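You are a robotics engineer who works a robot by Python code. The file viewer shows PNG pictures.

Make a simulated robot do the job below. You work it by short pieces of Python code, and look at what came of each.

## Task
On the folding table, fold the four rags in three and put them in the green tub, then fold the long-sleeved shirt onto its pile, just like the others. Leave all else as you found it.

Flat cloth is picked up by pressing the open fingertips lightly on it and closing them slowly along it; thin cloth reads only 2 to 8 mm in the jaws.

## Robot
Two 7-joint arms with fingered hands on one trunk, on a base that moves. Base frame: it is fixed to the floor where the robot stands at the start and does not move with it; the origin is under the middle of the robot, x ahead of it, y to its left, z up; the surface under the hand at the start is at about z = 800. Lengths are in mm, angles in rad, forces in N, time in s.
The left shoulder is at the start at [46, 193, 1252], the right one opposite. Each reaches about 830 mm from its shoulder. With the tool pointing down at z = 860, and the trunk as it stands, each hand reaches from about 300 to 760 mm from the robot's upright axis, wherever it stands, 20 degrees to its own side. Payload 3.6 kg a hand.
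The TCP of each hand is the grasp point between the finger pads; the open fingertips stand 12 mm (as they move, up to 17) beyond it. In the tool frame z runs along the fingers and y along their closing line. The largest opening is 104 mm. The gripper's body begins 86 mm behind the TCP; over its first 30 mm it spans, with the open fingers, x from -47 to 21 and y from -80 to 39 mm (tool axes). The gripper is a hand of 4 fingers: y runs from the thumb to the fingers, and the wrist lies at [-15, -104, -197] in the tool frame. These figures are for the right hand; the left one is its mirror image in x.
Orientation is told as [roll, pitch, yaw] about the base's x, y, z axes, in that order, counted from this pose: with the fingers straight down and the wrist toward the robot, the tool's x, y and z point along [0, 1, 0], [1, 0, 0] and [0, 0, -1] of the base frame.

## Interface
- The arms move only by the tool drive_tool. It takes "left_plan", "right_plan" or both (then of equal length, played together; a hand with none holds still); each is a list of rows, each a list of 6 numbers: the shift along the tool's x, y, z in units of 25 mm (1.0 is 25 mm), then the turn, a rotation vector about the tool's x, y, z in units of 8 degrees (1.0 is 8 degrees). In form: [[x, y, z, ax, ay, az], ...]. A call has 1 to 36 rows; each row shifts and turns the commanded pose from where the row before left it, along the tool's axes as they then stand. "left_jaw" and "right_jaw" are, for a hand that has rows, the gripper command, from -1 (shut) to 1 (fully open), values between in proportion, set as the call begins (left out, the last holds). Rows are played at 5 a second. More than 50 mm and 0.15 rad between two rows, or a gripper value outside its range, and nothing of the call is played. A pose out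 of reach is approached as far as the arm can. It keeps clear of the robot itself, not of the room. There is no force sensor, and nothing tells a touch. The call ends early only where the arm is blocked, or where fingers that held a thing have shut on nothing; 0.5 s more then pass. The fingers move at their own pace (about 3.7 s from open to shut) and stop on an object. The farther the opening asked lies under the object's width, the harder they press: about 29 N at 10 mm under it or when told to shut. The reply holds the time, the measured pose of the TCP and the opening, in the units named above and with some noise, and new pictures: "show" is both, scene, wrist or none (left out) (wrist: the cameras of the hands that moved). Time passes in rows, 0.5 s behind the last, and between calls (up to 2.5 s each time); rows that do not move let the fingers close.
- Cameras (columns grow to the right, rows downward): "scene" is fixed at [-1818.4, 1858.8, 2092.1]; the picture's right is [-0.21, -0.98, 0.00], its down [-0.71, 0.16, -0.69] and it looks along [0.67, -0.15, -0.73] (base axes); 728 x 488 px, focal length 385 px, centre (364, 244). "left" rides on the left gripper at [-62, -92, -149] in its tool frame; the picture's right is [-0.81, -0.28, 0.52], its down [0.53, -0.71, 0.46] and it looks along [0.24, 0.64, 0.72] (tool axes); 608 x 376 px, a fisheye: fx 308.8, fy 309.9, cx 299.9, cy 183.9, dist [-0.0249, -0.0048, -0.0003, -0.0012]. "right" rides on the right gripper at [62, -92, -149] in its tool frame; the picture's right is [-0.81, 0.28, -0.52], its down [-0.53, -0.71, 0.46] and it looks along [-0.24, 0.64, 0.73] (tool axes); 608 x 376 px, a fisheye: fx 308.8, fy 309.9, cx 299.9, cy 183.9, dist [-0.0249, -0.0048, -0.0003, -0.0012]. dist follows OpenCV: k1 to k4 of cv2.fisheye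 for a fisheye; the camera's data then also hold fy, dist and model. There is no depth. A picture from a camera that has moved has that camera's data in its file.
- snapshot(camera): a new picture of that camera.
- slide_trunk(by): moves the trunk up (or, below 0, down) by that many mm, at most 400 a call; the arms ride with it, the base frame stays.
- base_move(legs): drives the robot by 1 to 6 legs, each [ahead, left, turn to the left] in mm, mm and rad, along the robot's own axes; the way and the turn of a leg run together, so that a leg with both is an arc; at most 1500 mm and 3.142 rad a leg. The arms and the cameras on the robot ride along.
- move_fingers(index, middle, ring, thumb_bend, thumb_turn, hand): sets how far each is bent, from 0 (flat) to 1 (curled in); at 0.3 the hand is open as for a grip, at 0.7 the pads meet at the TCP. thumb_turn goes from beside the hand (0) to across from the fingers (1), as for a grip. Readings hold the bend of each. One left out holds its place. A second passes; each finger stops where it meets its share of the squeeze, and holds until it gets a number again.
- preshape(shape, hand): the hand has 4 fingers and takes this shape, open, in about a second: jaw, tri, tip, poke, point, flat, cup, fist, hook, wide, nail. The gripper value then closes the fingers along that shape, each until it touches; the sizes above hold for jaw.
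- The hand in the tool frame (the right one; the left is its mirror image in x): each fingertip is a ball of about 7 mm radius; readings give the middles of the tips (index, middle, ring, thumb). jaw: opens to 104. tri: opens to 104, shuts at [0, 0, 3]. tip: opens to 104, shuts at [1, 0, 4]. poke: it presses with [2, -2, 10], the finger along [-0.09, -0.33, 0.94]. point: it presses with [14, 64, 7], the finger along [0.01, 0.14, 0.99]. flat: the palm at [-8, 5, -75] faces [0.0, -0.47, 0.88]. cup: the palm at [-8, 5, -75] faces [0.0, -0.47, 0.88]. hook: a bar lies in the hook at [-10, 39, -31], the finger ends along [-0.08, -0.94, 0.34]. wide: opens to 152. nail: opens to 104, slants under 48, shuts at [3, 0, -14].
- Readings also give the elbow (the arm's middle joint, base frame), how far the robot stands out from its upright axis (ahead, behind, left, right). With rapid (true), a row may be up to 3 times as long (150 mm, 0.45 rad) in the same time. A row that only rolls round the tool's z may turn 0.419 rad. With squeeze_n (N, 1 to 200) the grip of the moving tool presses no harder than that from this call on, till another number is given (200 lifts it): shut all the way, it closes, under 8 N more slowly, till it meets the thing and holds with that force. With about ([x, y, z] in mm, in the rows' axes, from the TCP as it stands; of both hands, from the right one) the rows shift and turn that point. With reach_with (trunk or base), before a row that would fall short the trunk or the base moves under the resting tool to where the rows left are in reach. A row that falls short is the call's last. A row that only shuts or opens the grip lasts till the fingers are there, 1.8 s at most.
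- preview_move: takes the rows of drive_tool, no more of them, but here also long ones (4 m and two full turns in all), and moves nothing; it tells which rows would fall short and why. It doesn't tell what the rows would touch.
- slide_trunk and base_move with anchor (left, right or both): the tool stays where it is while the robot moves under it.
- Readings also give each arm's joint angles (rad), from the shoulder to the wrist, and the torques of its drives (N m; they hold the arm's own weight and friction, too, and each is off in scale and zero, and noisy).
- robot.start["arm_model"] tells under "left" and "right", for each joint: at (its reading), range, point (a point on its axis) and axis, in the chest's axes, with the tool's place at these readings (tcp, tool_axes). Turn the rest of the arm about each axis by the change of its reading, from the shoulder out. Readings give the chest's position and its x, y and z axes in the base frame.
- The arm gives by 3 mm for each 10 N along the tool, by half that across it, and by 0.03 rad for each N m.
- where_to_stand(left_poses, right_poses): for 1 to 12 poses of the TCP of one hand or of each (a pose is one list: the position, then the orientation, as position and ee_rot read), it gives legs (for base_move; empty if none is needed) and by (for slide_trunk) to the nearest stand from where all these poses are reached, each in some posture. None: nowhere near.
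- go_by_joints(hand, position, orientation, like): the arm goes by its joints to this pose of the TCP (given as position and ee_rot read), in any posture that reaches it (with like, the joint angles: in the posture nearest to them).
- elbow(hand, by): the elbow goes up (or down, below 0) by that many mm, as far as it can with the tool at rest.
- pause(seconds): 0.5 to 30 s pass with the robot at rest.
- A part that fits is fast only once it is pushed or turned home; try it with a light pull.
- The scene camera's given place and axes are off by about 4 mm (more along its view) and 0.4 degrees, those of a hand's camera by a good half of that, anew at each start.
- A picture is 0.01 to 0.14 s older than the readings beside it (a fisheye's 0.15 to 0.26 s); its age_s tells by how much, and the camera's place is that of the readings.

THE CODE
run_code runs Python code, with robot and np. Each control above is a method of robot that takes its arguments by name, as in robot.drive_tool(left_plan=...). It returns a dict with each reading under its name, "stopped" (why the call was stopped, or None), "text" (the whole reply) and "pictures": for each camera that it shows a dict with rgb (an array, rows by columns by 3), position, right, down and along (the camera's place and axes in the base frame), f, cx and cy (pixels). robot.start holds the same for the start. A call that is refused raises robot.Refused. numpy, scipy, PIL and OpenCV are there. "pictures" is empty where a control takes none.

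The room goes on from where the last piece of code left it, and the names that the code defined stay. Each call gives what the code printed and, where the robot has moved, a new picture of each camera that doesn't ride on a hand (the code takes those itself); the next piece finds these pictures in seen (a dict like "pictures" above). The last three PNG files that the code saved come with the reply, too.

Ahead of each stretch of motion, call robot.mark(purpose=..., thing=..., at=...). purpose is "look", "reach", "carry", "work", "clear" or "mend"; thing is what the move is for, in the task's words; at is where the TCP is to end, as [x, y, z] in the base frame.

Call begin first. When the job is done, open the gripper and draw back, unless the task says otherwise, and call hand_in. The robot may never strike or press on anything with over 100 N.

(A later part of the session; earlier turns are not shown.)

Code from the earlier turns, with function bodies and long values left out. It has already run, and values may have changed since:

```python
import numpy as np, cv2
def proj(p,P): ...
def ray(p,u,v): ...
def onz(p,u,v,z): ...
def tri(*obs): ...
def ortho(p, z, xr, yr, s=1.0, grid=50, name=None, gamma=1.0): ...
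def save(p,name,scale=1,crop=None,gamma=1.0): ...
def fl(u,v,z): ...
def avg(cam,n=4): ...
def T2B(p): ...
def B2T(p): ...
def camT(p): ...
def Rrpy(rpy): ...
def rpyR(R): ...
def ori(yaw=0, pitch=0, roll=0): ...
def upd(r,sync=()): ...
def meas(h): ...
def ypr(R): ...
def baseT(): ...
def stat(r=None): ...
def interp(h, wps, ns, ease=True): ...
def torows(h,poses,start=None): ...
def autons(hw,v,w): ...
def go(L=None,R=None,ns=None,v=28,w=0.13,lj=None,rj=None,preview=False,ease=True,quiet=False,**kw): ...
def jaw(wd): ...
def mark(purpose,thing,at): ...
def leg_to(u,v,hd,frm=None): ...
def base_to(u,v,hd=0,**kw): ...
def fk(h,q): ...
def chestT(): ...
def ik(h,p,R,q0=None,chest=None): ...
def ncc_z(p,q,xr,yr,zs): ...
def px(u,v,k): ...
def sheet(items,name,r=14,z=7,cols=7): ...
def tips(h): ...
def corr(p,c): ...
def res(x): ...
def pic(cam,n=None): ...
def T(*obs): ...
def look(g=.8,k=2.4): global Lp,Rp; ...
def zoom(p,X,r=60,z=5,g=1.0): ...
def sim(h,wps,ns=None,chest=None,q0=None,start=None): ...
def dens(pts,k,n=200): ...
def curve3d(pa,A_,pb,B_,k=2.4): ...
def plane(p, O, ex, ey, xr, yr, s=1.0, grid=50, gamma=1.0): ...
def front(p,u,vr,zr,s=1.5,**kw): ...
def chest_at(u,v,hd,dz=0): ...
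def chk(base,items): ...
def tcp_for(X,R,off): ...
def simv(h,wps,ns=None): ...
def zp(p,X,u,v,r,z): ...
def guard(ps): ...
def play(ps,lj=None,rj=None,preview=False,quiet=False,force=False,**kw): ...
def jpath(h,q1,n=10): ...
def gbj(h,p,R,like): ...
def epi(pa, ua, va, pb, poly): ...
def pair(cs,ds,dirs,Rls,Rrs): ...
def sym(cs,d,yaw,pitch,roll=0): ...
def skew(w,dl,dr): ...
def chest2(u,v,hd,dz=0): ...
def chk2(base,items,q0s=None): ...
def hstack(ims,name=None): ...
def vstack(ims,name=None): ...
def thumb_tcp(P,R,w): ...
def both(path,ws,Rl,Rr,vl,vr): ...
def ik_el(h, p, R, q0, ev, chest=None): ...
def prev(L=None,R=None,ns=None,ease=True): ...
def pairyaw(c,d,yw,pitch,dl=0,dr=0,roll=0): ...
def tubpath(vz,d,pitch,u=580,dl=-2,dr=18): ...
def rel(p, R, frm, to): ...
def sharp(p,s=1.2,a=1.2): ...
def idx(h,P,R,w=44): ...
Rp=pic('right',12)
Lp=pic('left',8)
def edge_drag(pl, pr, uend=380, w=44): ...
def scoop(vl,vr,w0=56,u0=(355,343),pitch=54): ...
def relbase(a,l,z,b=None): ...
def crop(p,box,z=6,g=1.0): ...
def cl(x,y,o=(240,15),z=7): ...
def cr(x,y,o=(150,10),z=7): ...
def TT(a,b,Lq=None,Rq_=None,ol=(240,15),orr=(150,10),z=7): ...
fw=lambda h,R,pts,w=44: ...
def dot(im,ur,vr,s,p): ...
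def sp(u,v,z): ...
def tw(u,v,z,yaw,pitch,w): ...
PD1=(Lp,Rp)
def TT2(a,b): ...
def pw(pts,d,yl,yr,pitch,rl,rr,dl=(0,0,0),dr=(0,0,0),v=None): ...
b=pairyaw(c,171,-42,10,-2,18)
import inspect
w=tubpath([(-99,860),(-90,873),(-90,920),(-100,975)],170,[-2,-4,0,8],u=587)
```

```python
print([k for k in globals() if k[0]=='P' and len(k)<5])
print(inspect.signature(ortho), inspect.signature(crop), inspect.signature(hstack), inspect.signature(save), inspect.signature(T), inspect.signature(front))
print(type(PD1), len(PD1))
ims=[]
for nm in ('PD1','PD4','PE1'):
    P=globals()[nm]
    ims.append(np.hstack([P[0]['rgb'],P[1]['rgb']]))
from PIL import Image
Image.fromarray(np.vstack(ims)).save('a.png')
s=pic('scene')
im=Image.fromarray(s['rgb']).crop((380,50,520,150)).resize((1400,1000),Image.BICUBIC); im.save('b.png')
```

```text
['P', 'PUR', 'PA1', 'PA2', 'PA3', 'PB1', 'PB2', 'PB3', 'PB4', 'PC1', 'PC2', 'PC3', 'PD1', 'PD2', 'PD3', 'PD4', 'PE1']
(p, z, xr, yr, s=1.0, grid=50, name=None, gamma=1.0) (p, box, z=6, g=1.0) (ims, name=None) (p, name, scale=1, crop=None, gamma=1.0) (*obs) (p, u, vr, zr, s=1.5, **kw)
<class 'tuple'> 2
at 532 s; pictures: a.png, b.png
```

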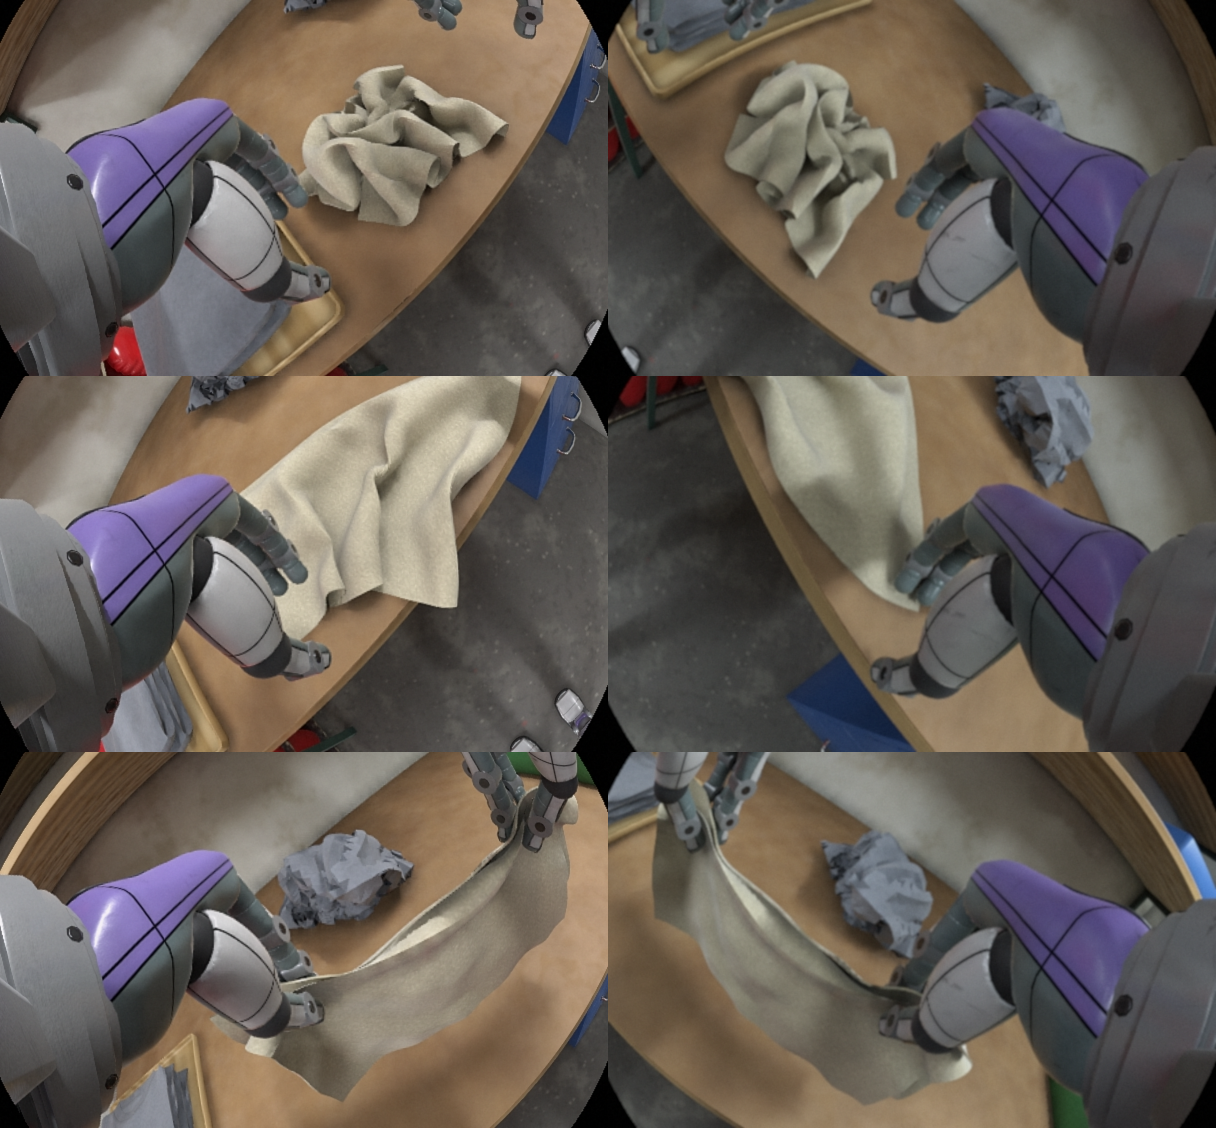

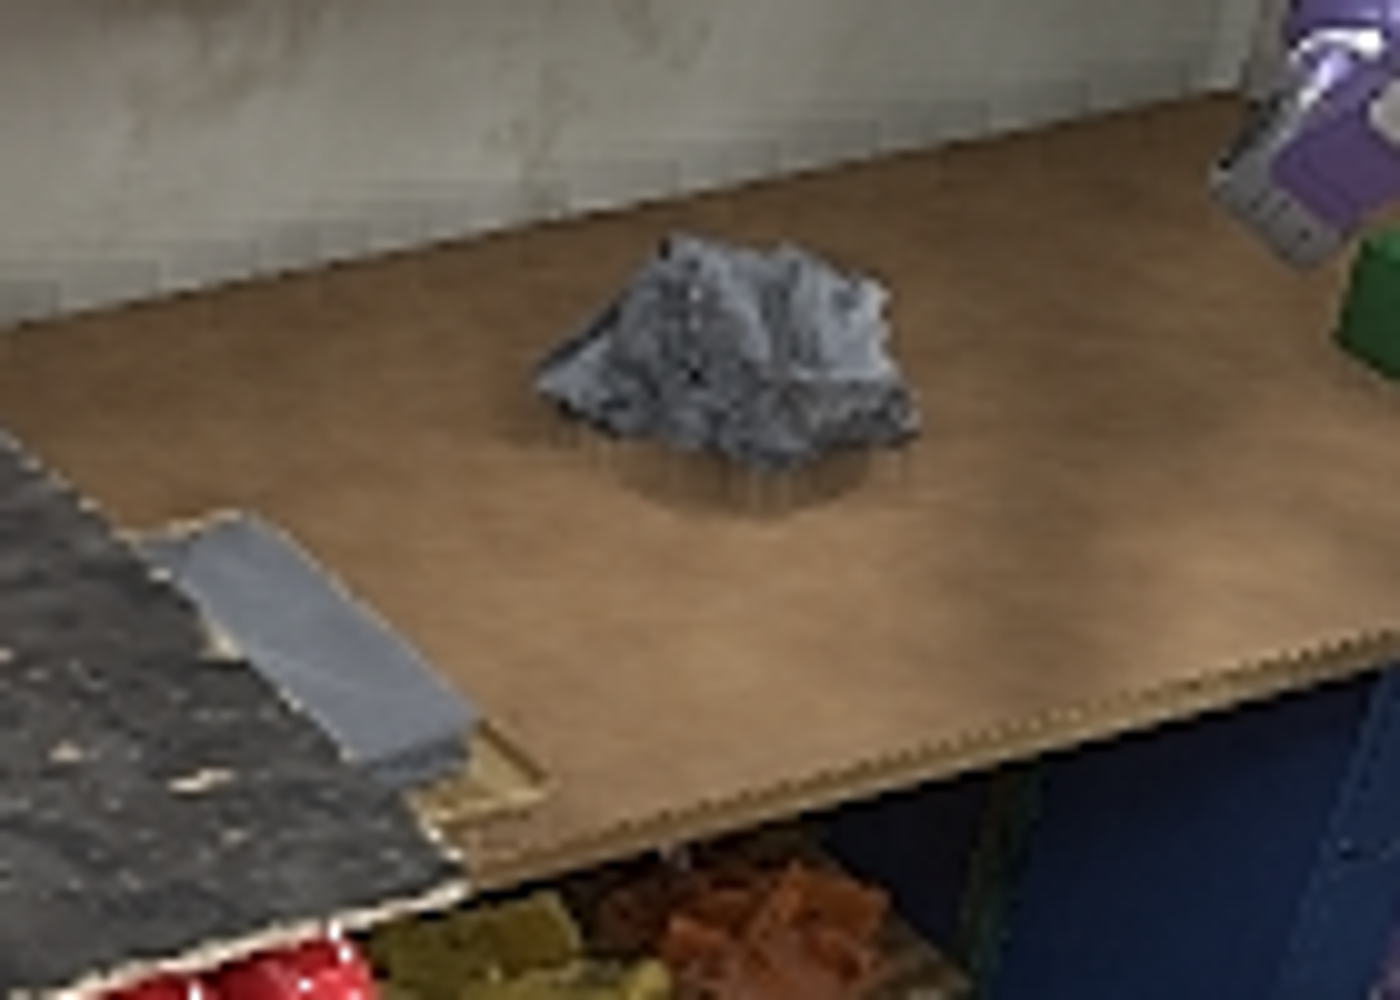

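```python
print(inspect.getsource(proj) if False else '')
import cv2
print({k:(type(v) if k=='rgb' else v) for k,v in Lp.items()})
polyL=np.array([(0,285),(160,350),(200,315),(340,275),(480,225),(560,235),(585,270),(680,340),(790,480),(720,560),(800,620),(720,710),(640,720),(580,700),(450,590),(390,710),(300,780),(250,902),(0,902)])/2.4
maskL=np.zeros((376,608),np.uint8); cv2.fillPoly(maskL,[polyL.astype(np.int32)],1)
maskR=maskL[:,::-1].copy()
def campose(h,p,R):
    s=1 if h=='left' else -1
    pos=np.array(p)+R@np.array([-62*s,-92,-149.])
    if h=='left': r,d,a=np.array([-0.81,-0.28,0.52]),np.array([0.53,-0.71,0.46]),np.array([0.24,0.64,0.72])
    else: r,d,a=np.array([-0.81,0.28,-0.52]),np.array([-0.53,-0.71,0.46]),np.array([-0.24,0.64,0.73])
    return pos,R@r,R@d,R@a
def vproj(h,p,R,X):
    pos,r,d,a=campose(h,p,R); X=np.atleast_2d(X)-pos
    x,y,z=X@r,X@d,X@a; rr=np.hypot(x,y); th=np.arctan2(rr,z); td=th*(1-0.0249*th**2-0.0048*th**4)
    return np.c_[299.9+308.8*td*x/rr,183.9+309.9*td*y/rr]
def visfrac(h,p,R,X):
    q=vproj(h,p,R,X); m=maskL if h=='left' else maskR
    ok=(q[:,0]>5)&(q[:,0]<602)&(q[:,1]>3)&(q[:,1]<372)&(np.hypot(q[:,0]-300,q[:,1]-184)<315)
    qi=np.clip(q.astype(int),[0,0],[607,375]); return (ok&(m[qi[:,1],qi[:,0]]==0)).mean()
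pileX=np.array([(u,v,850) for u in np.linspace(430,840,9) for v in np.linspace(870,1190,8)])
res=[]
for u in (450,500,550,600,650):
  for v in (850,900,950,1000,1050,1100):
    for z in (1000,1050,1100):
      for yw in (0,15,30,45,60,75):
        for pt in (-15,-5,5):
          for rl in (-10,0,10):
            f=visfrac('left',(u,v,z),ori(yw,pt,rl),pileX); res.append((f,u,v,z,yw,pt,rl))
res.sort(reverse=True)
for zz in (1000,1050,1100):
  for vv in (850,900,950,1000):
    print([r for r in res if r[3]==zz and r[2]==vv][:2])
```

```text
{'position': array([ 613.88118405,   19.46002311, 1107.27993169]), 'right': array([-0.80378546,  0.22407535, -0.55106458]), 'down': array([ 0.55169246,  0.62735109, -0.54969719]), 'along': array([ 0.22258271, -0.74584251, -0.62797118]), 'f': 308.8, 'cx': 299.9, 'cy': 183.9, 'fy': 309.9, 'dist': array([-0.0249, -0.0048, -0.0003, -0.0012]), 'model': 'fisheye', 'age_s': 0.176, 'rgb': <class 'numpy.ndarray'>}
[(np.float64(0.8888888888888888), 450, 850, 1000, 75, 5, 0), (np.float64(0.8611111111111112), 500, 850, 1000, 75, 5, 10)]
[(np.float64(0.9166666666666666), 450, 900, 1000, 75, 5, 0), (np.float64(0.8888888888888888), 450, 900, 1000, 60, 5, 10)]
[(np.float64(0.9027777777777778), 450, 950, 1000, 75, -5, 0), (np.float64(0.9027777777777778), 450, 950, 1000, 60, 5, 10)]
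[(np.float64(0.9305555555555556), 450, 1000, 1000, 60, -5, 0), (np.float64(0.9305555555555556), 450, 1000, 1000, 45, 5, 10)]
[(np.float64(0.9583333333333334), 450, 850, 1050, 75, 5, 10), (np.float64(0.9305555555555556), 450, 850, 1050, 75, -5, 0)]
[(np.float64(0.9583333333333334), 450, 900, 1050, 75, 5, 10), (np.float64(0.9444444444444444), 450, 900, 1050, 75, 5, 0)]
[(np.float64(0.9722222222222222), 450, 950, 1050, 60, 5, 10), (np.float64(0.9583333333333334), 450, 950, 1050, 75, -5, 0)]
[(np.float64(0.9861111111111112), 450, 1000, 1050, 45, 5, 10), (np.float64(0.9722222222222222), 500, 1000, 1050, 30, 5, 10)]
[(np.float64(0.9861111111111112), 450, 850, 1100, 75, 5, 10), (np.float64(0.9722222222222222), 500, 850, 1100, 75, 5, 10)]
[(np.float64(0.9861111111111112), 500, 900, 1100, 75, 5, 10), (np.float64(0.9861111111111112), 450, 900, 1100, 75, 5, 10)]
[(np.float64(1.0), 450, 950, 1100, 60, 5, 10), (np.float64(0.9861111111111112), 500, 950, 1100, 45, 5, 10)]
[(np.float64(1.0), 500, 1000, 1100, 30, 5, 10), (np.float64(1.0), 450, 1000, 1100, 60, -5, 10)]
at 532 s; pictures: none, as the robot has not moved
```

```python
shX=np.array([(u,v,z) for u in np.linspace(720,970,6) for v in np.linspace(335,630,6) for z in (805,900)])
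res=[]
for u in (550,600,650,700):
  for v in (300,350,400,450):
    for z in (1000,1050):
      for yw in (-30,-15,0,15):
        for pt in (0,10,20,30):
            f=visfrac('right',(u,v,z),ori(yw,pt,0),shX); res.append((round(f,2),u,v,z,yw,pt))
res.sort(reverse=True)
print(res[:25])
print(chk2((100,600,0,0),[('left',(500,950,1080),ori(45,5,10)),('right',(650,370,1020),ori(0,15,0))]))
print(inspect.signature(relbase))
stat()
```

```text
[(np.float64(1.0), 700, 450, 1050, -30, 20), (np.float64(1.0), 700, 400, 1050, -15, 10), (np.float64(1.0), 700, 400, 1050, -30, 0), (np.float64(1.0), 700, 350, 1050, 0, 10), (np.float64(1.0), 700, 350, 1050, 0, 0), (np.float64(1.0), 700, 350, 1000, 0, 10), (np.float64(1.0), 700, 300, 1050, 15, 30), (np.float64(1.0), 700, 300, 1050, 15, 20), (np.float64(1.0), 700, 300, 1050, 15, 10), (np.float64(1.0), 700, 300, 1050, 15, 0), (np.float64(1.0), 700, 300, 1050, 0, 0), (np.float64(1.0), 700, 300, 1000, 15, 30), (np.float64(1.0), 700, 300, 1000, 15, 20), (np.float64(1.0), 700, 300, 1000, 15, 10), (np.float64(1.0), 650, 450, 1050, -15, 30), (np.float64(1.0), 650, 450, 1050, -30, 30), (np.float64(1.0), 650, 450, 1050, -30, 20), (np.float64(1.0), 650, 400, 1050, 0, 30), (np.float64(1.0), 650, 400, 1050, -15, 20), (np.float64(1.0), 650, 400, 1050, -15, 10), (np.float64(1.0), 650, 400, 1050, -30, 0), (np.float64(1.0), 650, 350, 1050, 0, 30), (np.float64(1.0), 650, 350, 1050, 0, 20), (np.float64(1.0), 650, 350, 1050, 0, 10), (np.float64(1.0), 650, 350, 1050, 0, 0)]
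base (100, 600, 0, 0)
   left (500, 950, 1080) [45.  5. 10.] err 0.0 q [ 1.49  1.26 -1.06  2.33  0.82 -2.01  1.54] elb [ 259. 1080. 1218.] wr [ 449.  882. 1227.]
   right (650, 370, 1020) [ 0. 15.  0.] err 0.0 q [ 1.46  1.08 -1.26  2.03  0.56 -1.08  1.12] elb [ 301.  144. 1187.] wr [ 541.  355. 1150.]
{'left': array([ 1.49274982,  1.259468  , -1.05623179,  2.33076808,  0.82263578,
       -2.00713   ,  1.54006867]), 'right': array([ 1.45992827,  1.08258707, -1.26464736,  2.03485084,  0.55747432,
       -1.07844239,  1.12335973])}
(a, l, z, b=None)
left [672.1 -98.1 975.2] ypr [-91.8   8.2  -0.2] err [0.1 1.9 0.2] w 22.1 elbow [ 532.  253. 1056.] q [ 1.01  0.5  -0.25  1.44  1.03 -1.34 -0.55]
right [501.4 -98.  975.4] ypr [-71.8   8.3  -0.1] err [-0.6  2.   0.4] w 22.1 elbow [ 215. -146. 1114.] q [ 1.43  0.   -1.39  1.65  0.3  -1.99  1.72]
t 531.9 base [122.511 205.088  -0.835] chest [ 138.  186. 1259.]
at 532 s; pictures: none, as the robot has not moved
```

```python
mark('reach','long-sleeved shirt',(650,370,1020))
base_to(50,620,0)
Lw=[((520,945,1075),ori(42,6,8))]; Rw=[((650,380,1020),ori(0,18,0))]
print(prev(L=Lw,R=Rw,ns=[12]))
sim('left',Lw,[12]); sim('right',Rw,[12])
```

```text
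left [644.6 824.4 975.3] ypr [-43.8   8.2  -0.1] err [0. 0. 0.] w 22.1 elbow [ 290.  955. 1056.] q [ 1.01  0.5  -0.25  1.44  1.04 -1.34 -0.55]
right [530.7 697.5 975.8] ypr [-23.7   8.2  -0.1] err [0. 0. 0.] w 22.1 elbow [ 375.  452. 1114.] q [ 1.43  0.   -1.39  1.65  0.3  -1.99  1.72]
t 535.9 base [5.26690e+01 6.15394e+02 1.00000e-03] chest [  76.  617. 1260.]
every row is in reach
left fingertips at the last pose, as now bent (base frame): [[340.0, 1040.0, 1072.0], [327.0, 1050.0, 1074.0], [314.0, 1058.0, 1081.0], [313.0, 1014.0, 1070.0]]
right fingertips at the last pose, as now bent (base frame): [[579.0, 509.0, 1021.0], [582.0, 492.0, 1021.0], [585.0, 477.0, 1025.0], [546.0, 496.0, 1011.0]]
left maxerr 0.0 q [ 1.36  1.02 -0.88  2.12  0.62 -2.01  1.36] elbow [ 259. 1064. 1174.] v range 955.0 1064.0 zmin 1032.0 wrist [ 460.  882. 1221.]
right maxerr 0.0 q [ 1.49  1.01 -1.28  1.86  0.53 -0.97  1.08] elbow [ 272.  175. 1184.] v range 175.0 441.0 zmin 1114.0 wrist [ 535.  365. 1144.]
at 536 s; pictures: scene
```

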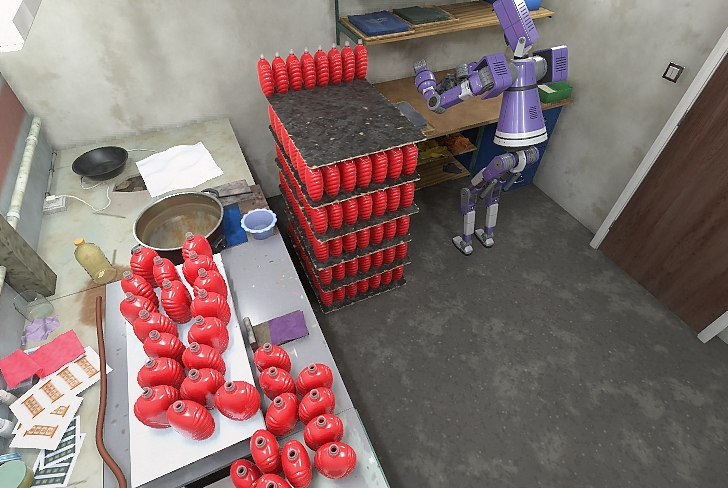

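```python
look(); PS0=(Lp,Rp)
Image.fromarray(np.hstack([Lp['rgb'],Rp['rgb']])).resize((1824,564),Image.BICUBIC).save('a.png')
mark('look','shirt pile',(520,945,1075))
go(L=Lw,R=Rw,ns=[12],lj=jaw(60),rj=jaw(60))
look(); PS1=(Lp,Rp)
```

```text
left [ 519.5  945.4 1075.2] ypr [42.3  5.8  8.1] err [-0.5  0.4  0.2] w 60.2 elbow [ 258. 1063. 1173.] q [ 1.35  1.02 -0.87  2.12  0.62 -2.01  1.35]
right [ 649.9  379.  1019.4] ypr [-0.2 18.1  0.2] err [-0.1 -1.  -0.6] w 59.1 elbow [ 270.  174. 1182.] q [ 1.47  1.01 -1.26  1.86  0.53 -0.97  1.08]
t 538.8 base [5.25710e+01 6.15414e+02 1.00000e-03] chest [  76.  617. 1260.]
at 539 s; pictures: scene, a.png, l.png, r.png
```

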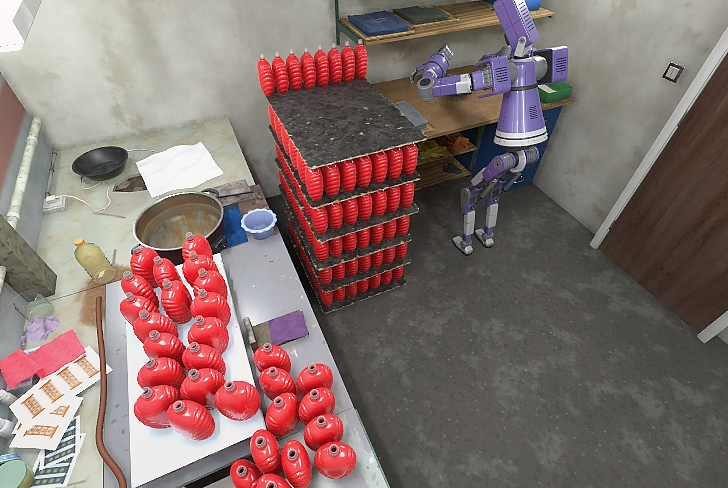

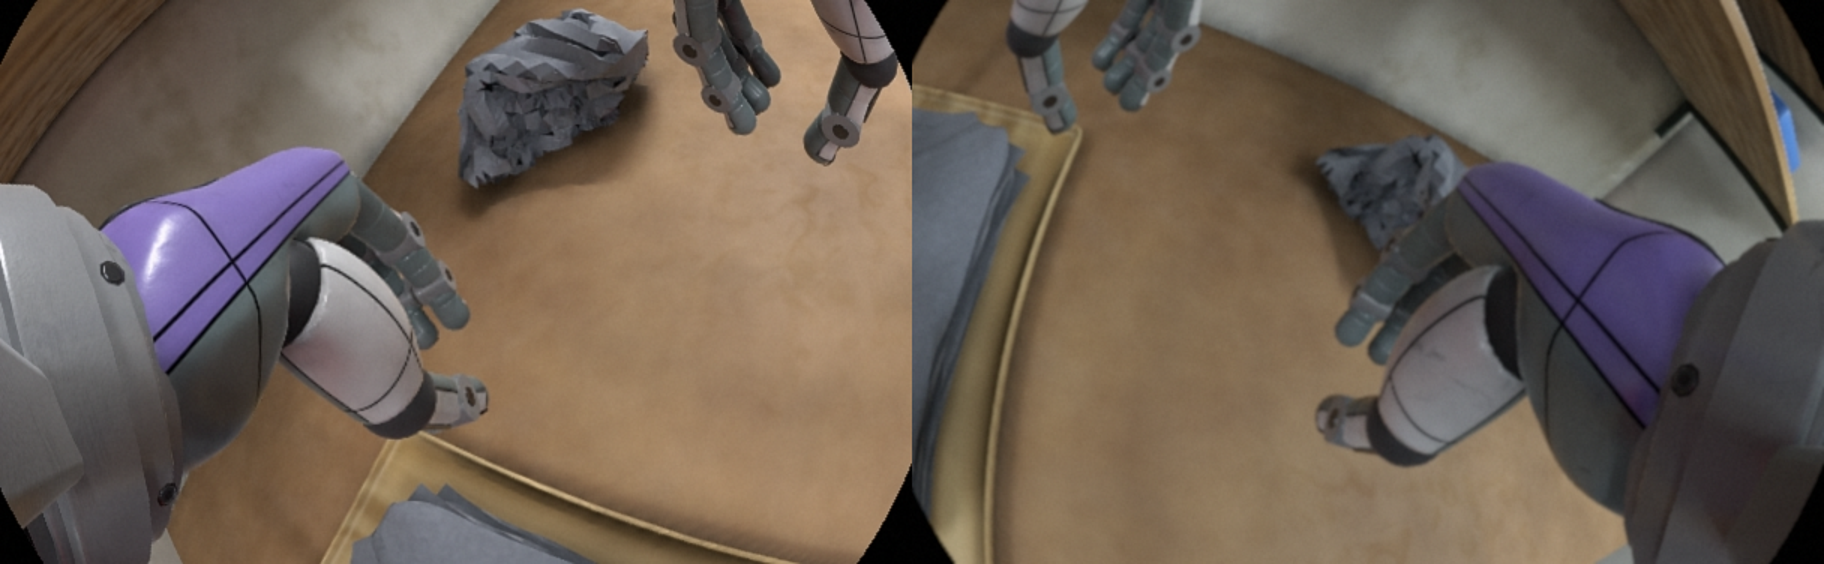

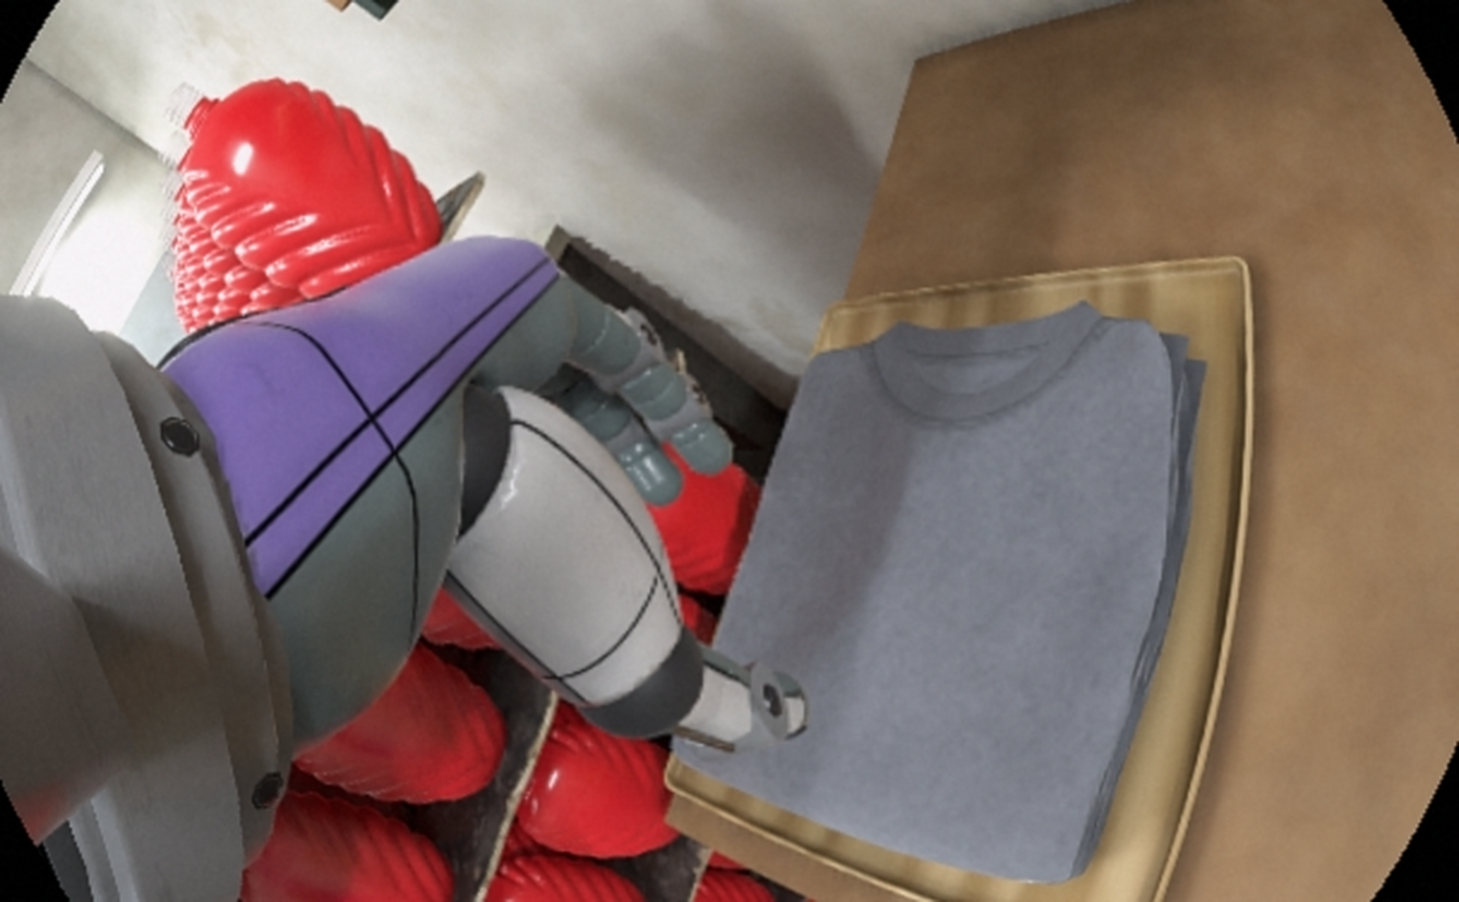

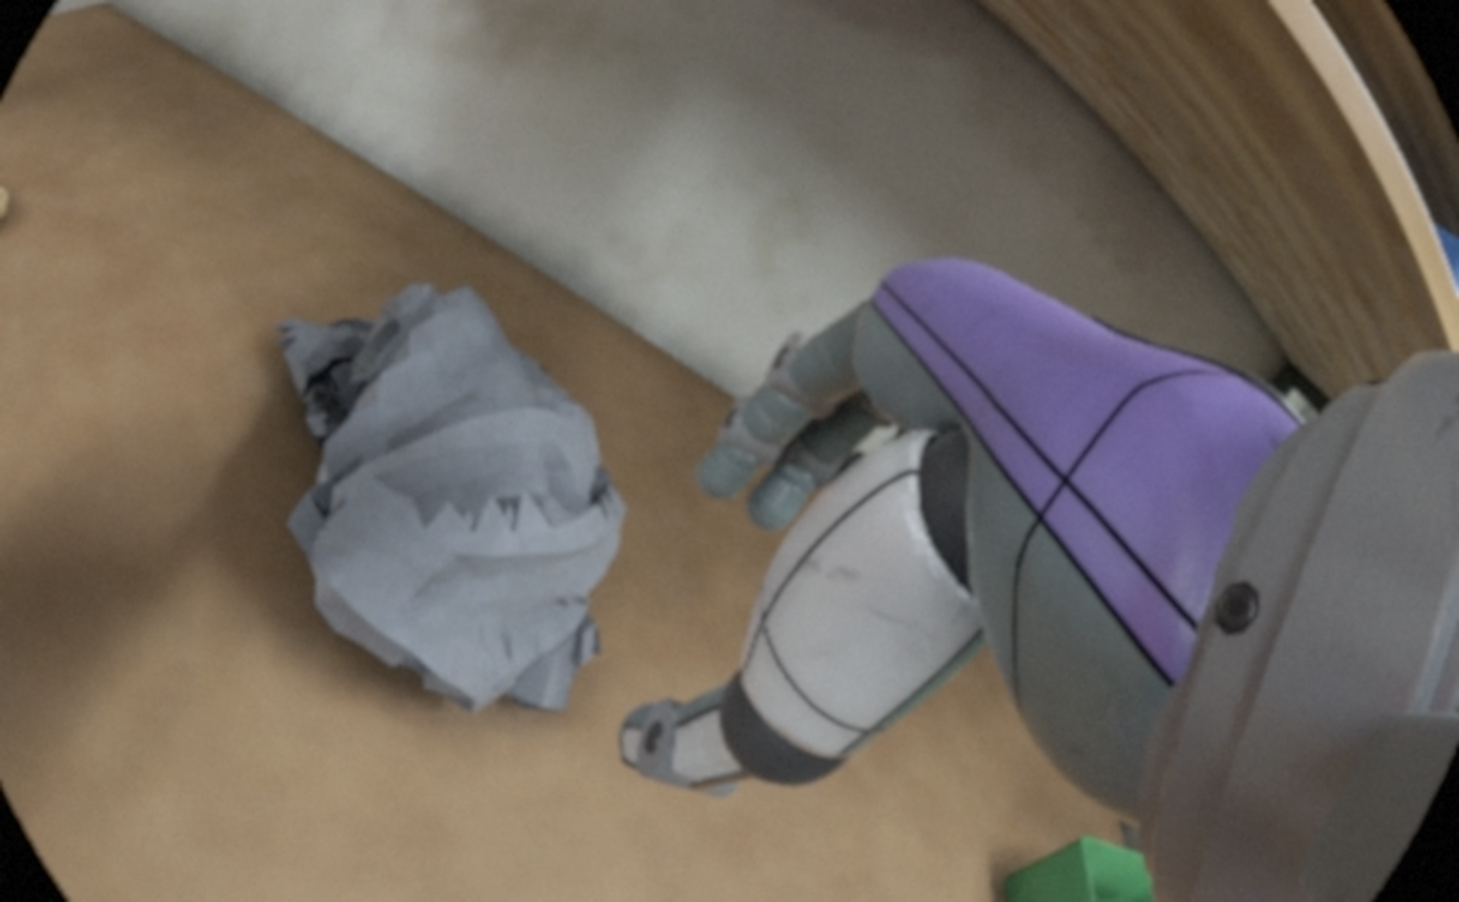

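```python
def avg(cam,n=6):
    ps=[pic(cam) for _ in range(n)]
    p=dict(ps[0]); p['rgb']=np.mean([q['rgb'].astype(float) for q in ps],0).astype(np.uint8); return p
La=avg('left'); Ra=avg('right'); PS1=(La,Ra)
ims=[ortho(p,850,(380,900),(800,1260),1.3) for p in (La,PS0[0],PS0[1])]
hstack(ims,'a.png')
hstack([crop(PS0[0],(290,0,450,140),6,0.7),crop(Ra,(105,105,275,305),4,0.9)],'b.png')
```

```text
at 539 s; pictures: a.png, b.png
```

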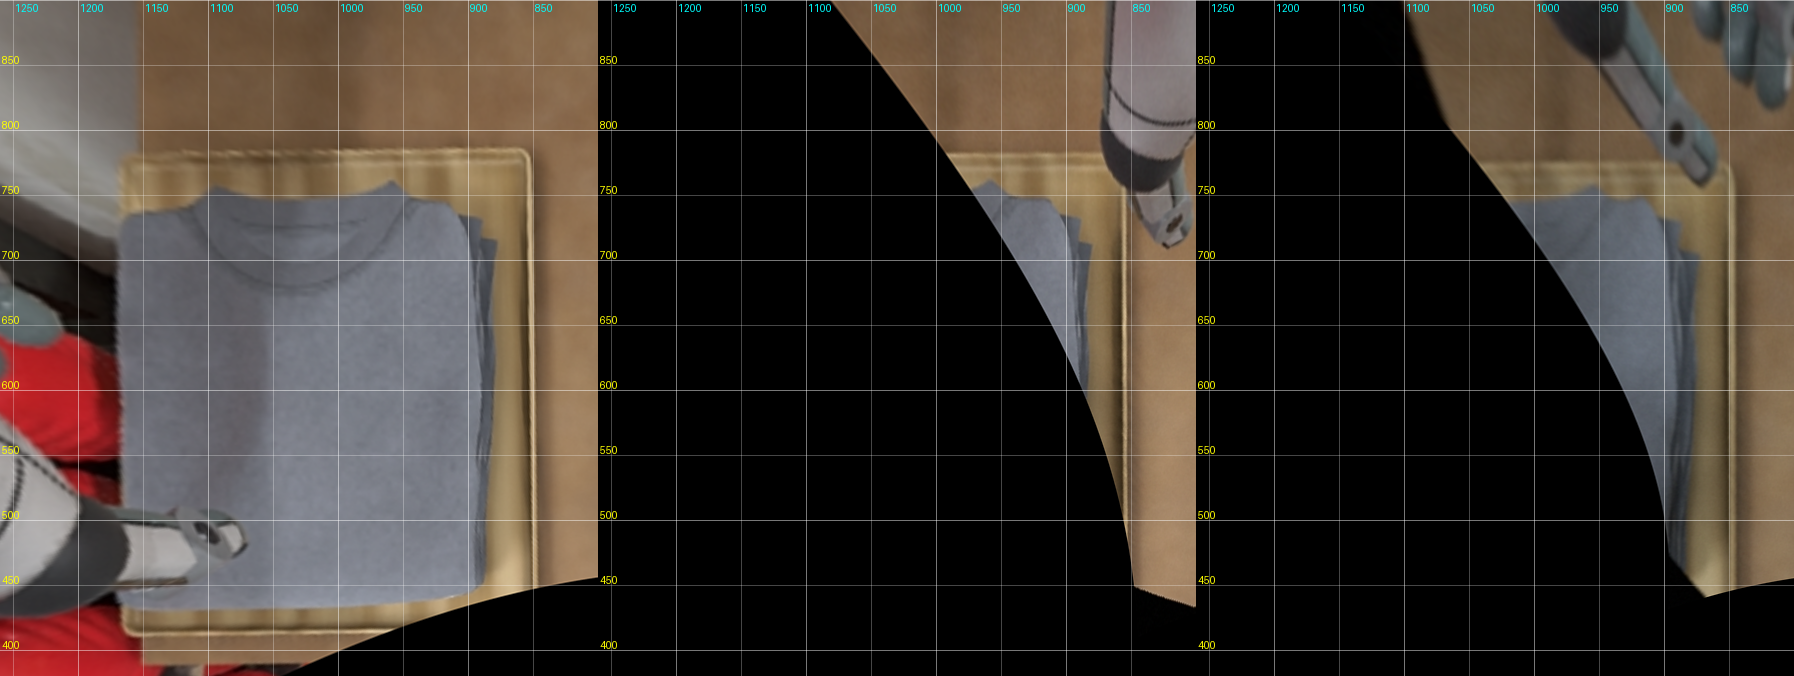

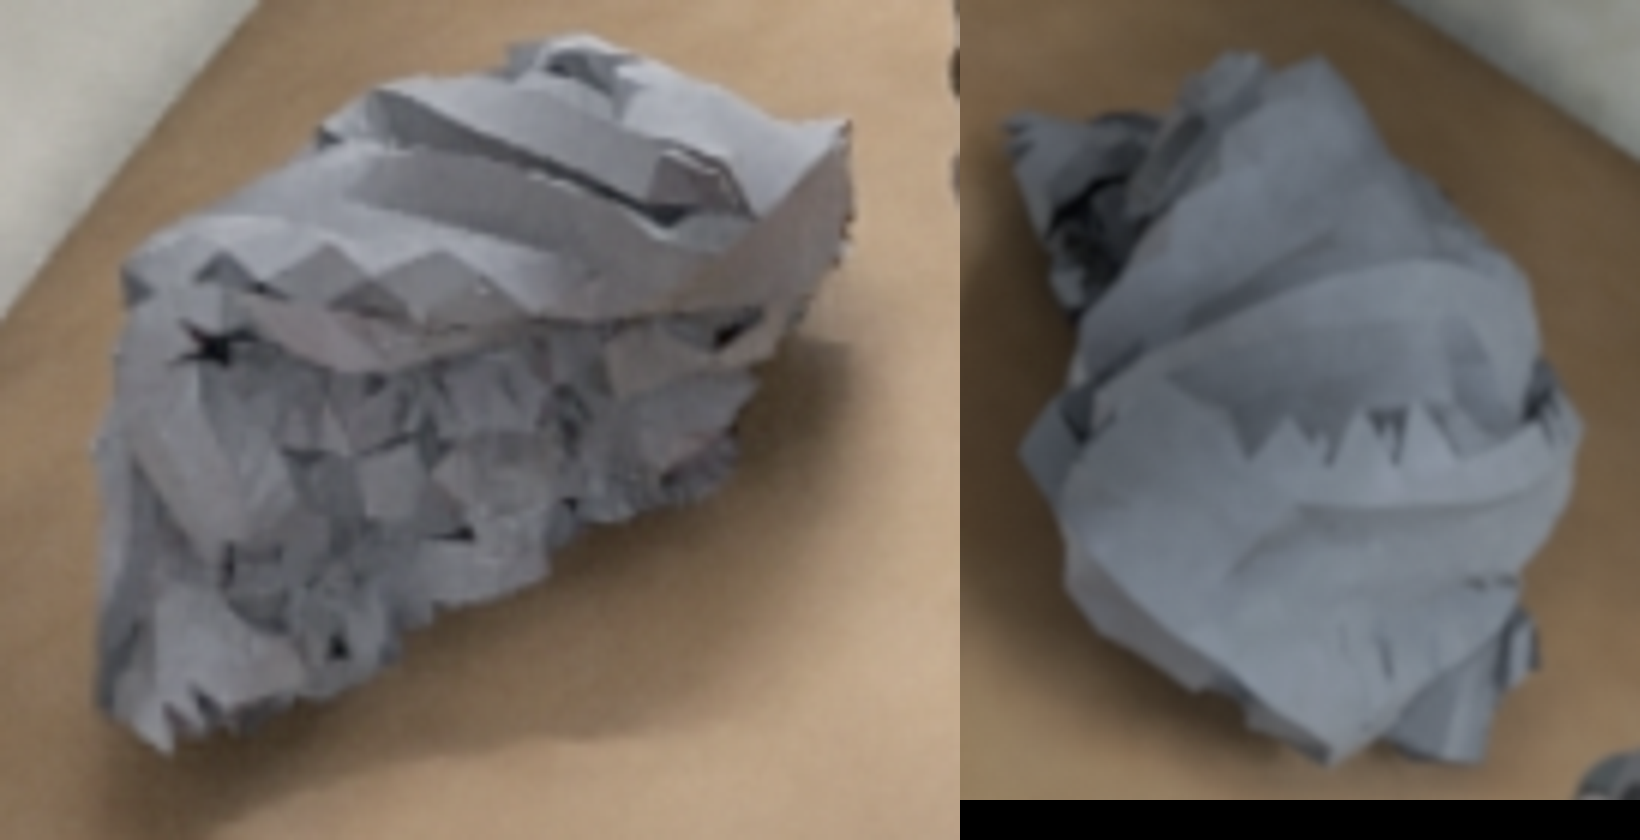

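```python
res=[]
for u in (700,730,760):
  for v in (540,570,600,630):
    for z in (980,1010):
      for yw in (-20,-10,0,10):
        for pt in (0,10,20):
            f=visfrac('left',(u,v,z),ori(yw,pt,0),shX); res.append((round(f,2),u,v,z,yw,pt))
res.sort(reverse=True)
print([r for r in res if r[0]>0.96])
Lw=[((730,590,1000),ori(-5,12,0))]
print(prev(L=Lw,ns=[13])); sim('left',Lw,[13])
```

```text
[(np.float64(1.0), 700, 630, 1010, 0, 10), (np.float64(1.0), 700, 630, 1010, 0, 0), (np.float64(1.0), 700, 630, 980, 0, 10), (np.float64(0.99), 760, 630, 1010, 0, 0), (np.float64(0.99), 730, 630, 1010, 0, 10), (np.float64(0.99), 730, 630, 1010, 0, 0), (np.float64(0.99), 700, 630, 1010, 10, 0), (np.float64(0.99), 700, 600, 1010, 10, 10), (np.float64(0.99), 700, 600, 1010, 10, 0), (np.float64(0.99), 700, 600, 1010, 0, 20), (np.float64(0.99), 700, 570, 1010, 10, 20), (np.float64(0.97), 760, 630, 1010, -10, 10), (np.float64(0.97), 760, 630, 1010, -20, 10), (np.float64(0.97), 730, 630, 1010, 0, 20), (np.float64(0.97), 730, 630, 1010, -10, 20), (np.float64(0.97), 730, 630, 980, 0, 20), (np.float64(0.97), 730, 630, 980, 0, 10), (np.float64(0.97), 730, 600, 1010, 10, 10), (np.float64(0.97), 730, 600, 1010, 10, 0), (np.float64(0.97), 700, 630, 1010, 10, 10), (np.float64(0.97), 700, 630, 1010, 0, 20), (np.float64(0.97), 700, 630, 1010, -10, 20), (np.float64(0.97), 700, 630, 980, 10, 0), (np.float64(0.97), 700, 630, 980, 0, 20), (np.float64(0.97), 700, 630, 980, 0, 0), (np.float64(0.97), 700, 600, 1010, 10, 20), (np.float64(0.97), 700, 600, 980, 10, 20), (np.float64(0.97), 700, 600, 980, 10, 10)]
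every row is in reach
left fingertips at the last pose, as now bent (base frame): [[638.0, 720.0, 1004.0], [636.0, 737.0, 1004.0], [634.0, 752.0, 1008.0], [564.0, 718.0, 989.0]]
left maxerr 0.0 q [ 1.52  0.13 -1.17  1.14  0.43 -1.12  0.91] elbow [ 388.  825. 1147.] v range 823.0 1066.0 zmin 1139.0 wrist [ 630.  614. 1135.]
at 539 s; pictures: scene
```

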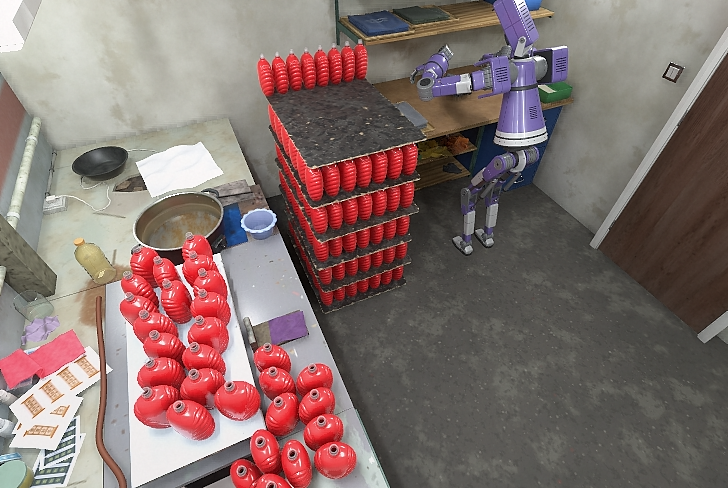

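```python
mark('reach','long-sleeved shirt',(720,605,1005))
go(L=[((720,605,1005),ori(0,12,0))],ns=[13])
La=avg('left'); Ra=avg('right'); PS2=(La,Ra)
save(La,'l.png',2.4,gamma=0.8)
hstack([ortho(p,880,(680,1020),(300,680),2.2,gamma=0.8) for p in (La,Ra)],'a.png')
```

```text
left [ 720.3  605.  1005.4] ypr [ 0.1 12.1  0.1] err [0.3 0.  0.4] w 60.2 elbow [ 387.  834. 1141.] q [ 1.5   0.16 -1.15  1.23  0.37 -1.24  1.  ]
right [ 649.6  379.6 1019.8] ypr [-0.2 18.1  0.2] err [-0.4 -0.4 -0.2] w 59.1 elbow [ 271.  174. 1181.] q [ 1.47  1.02 -1.26  1.86  0.53 -0.98  1.08]
t 541.8 base [5.25900e+01 6.15512e+02 1.00000e-03] chest [  76.  617. 1259.]
at 542 s; pictures: scene, l.png, a.png
```

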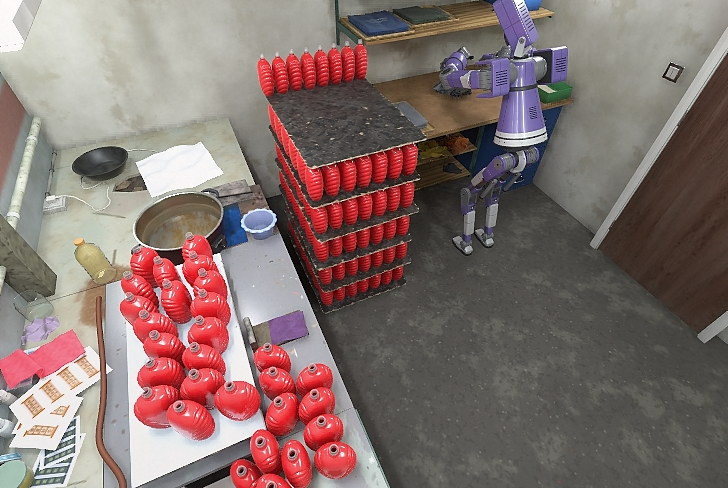

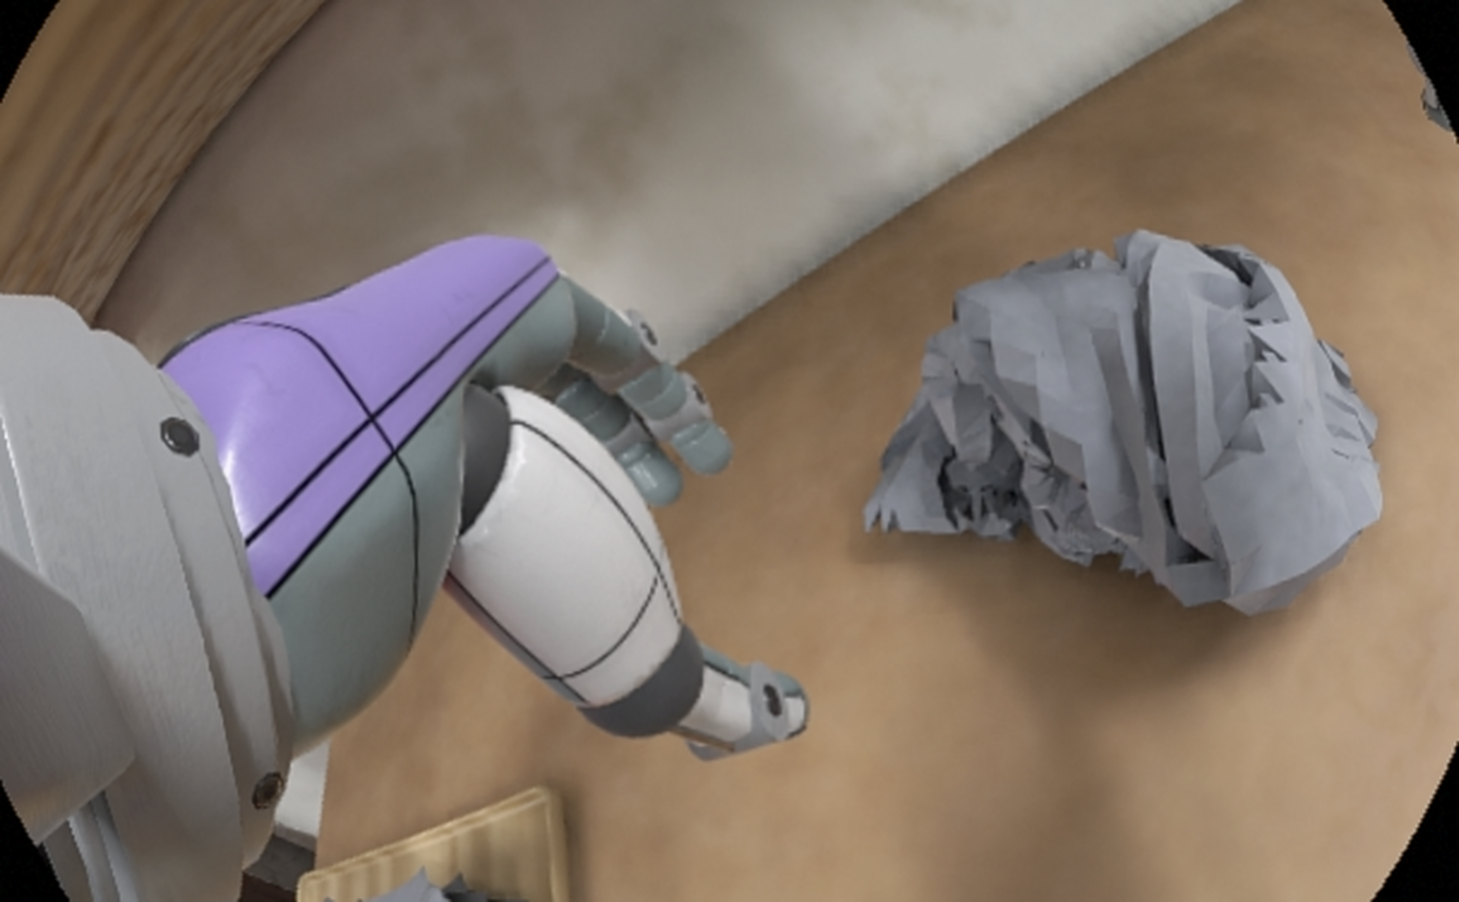

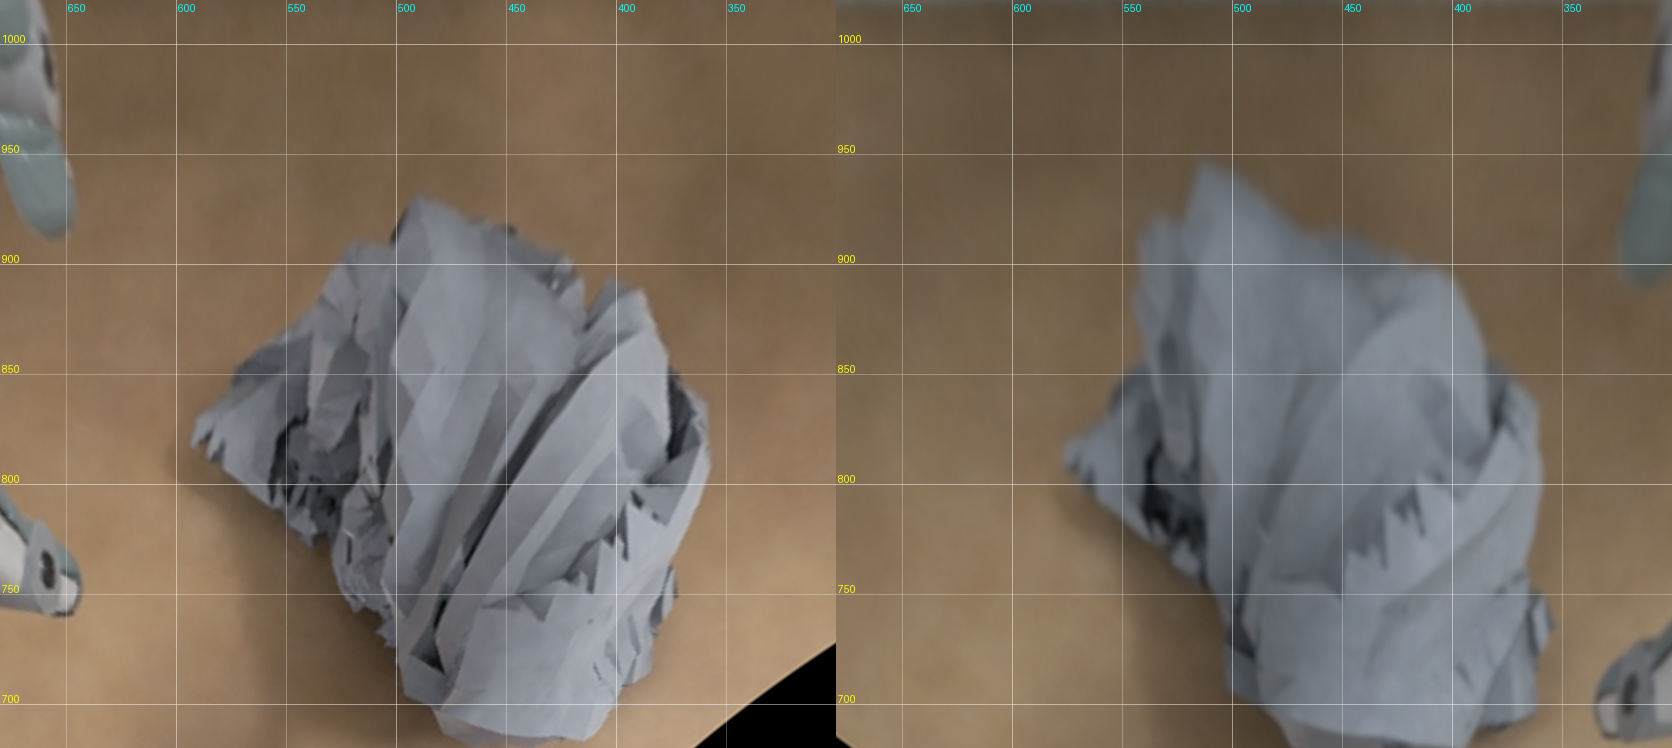

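```python
save(Ra,'r.png',2.4,gamma=0.8)
print(T((La,1272,358,2.4),(Ra,510,510,2.4)))
print(T((La,1268,320,2.4),(Ra,545,505,2.4)))
print(T((La,960,292,2.4),(Ra,470,288,2.4)))
print(T((La,868,520,2.4),(Ra,280,327,2.4)))
print(T((La,1205,470,2.4),(Ra,375,480,2.4)))
# plane sweep for height map
def gray(p,z): 
    return np.array(ortho(p,z,(680,960),(330,620),1.0,grid=1000).convert('L') if hasattr(ortho(p,z,(680,960),(330,620),1.0,grid=1000),'convert') else ortho(p,z,(680,960),(330,620),1.0,grid=1000)).astype(float)
ims=[]
for z in (915,935):
    ims.append(hstack([ortho(p,z,(680,920),(340,600),2.2,gamma=0.8) for p in (La,Ra)]))
vstack(ims,'a.png')
```

```text
(array([741.3, 423. , 922.6]), [0.4, 0.4])
(array([757.1, 410.3, 920.9]), [0.4, 0.4])
(array([864.5, 499.5, 927.7]), [0.3, 0.3])
(array([863.6, 600.4, 831.8]), [2.4, 2.4])
(array([718.1, 474.2, 923.5]), [2.7, 2.7])
at 542 s; pictures: r.png, a.png
```

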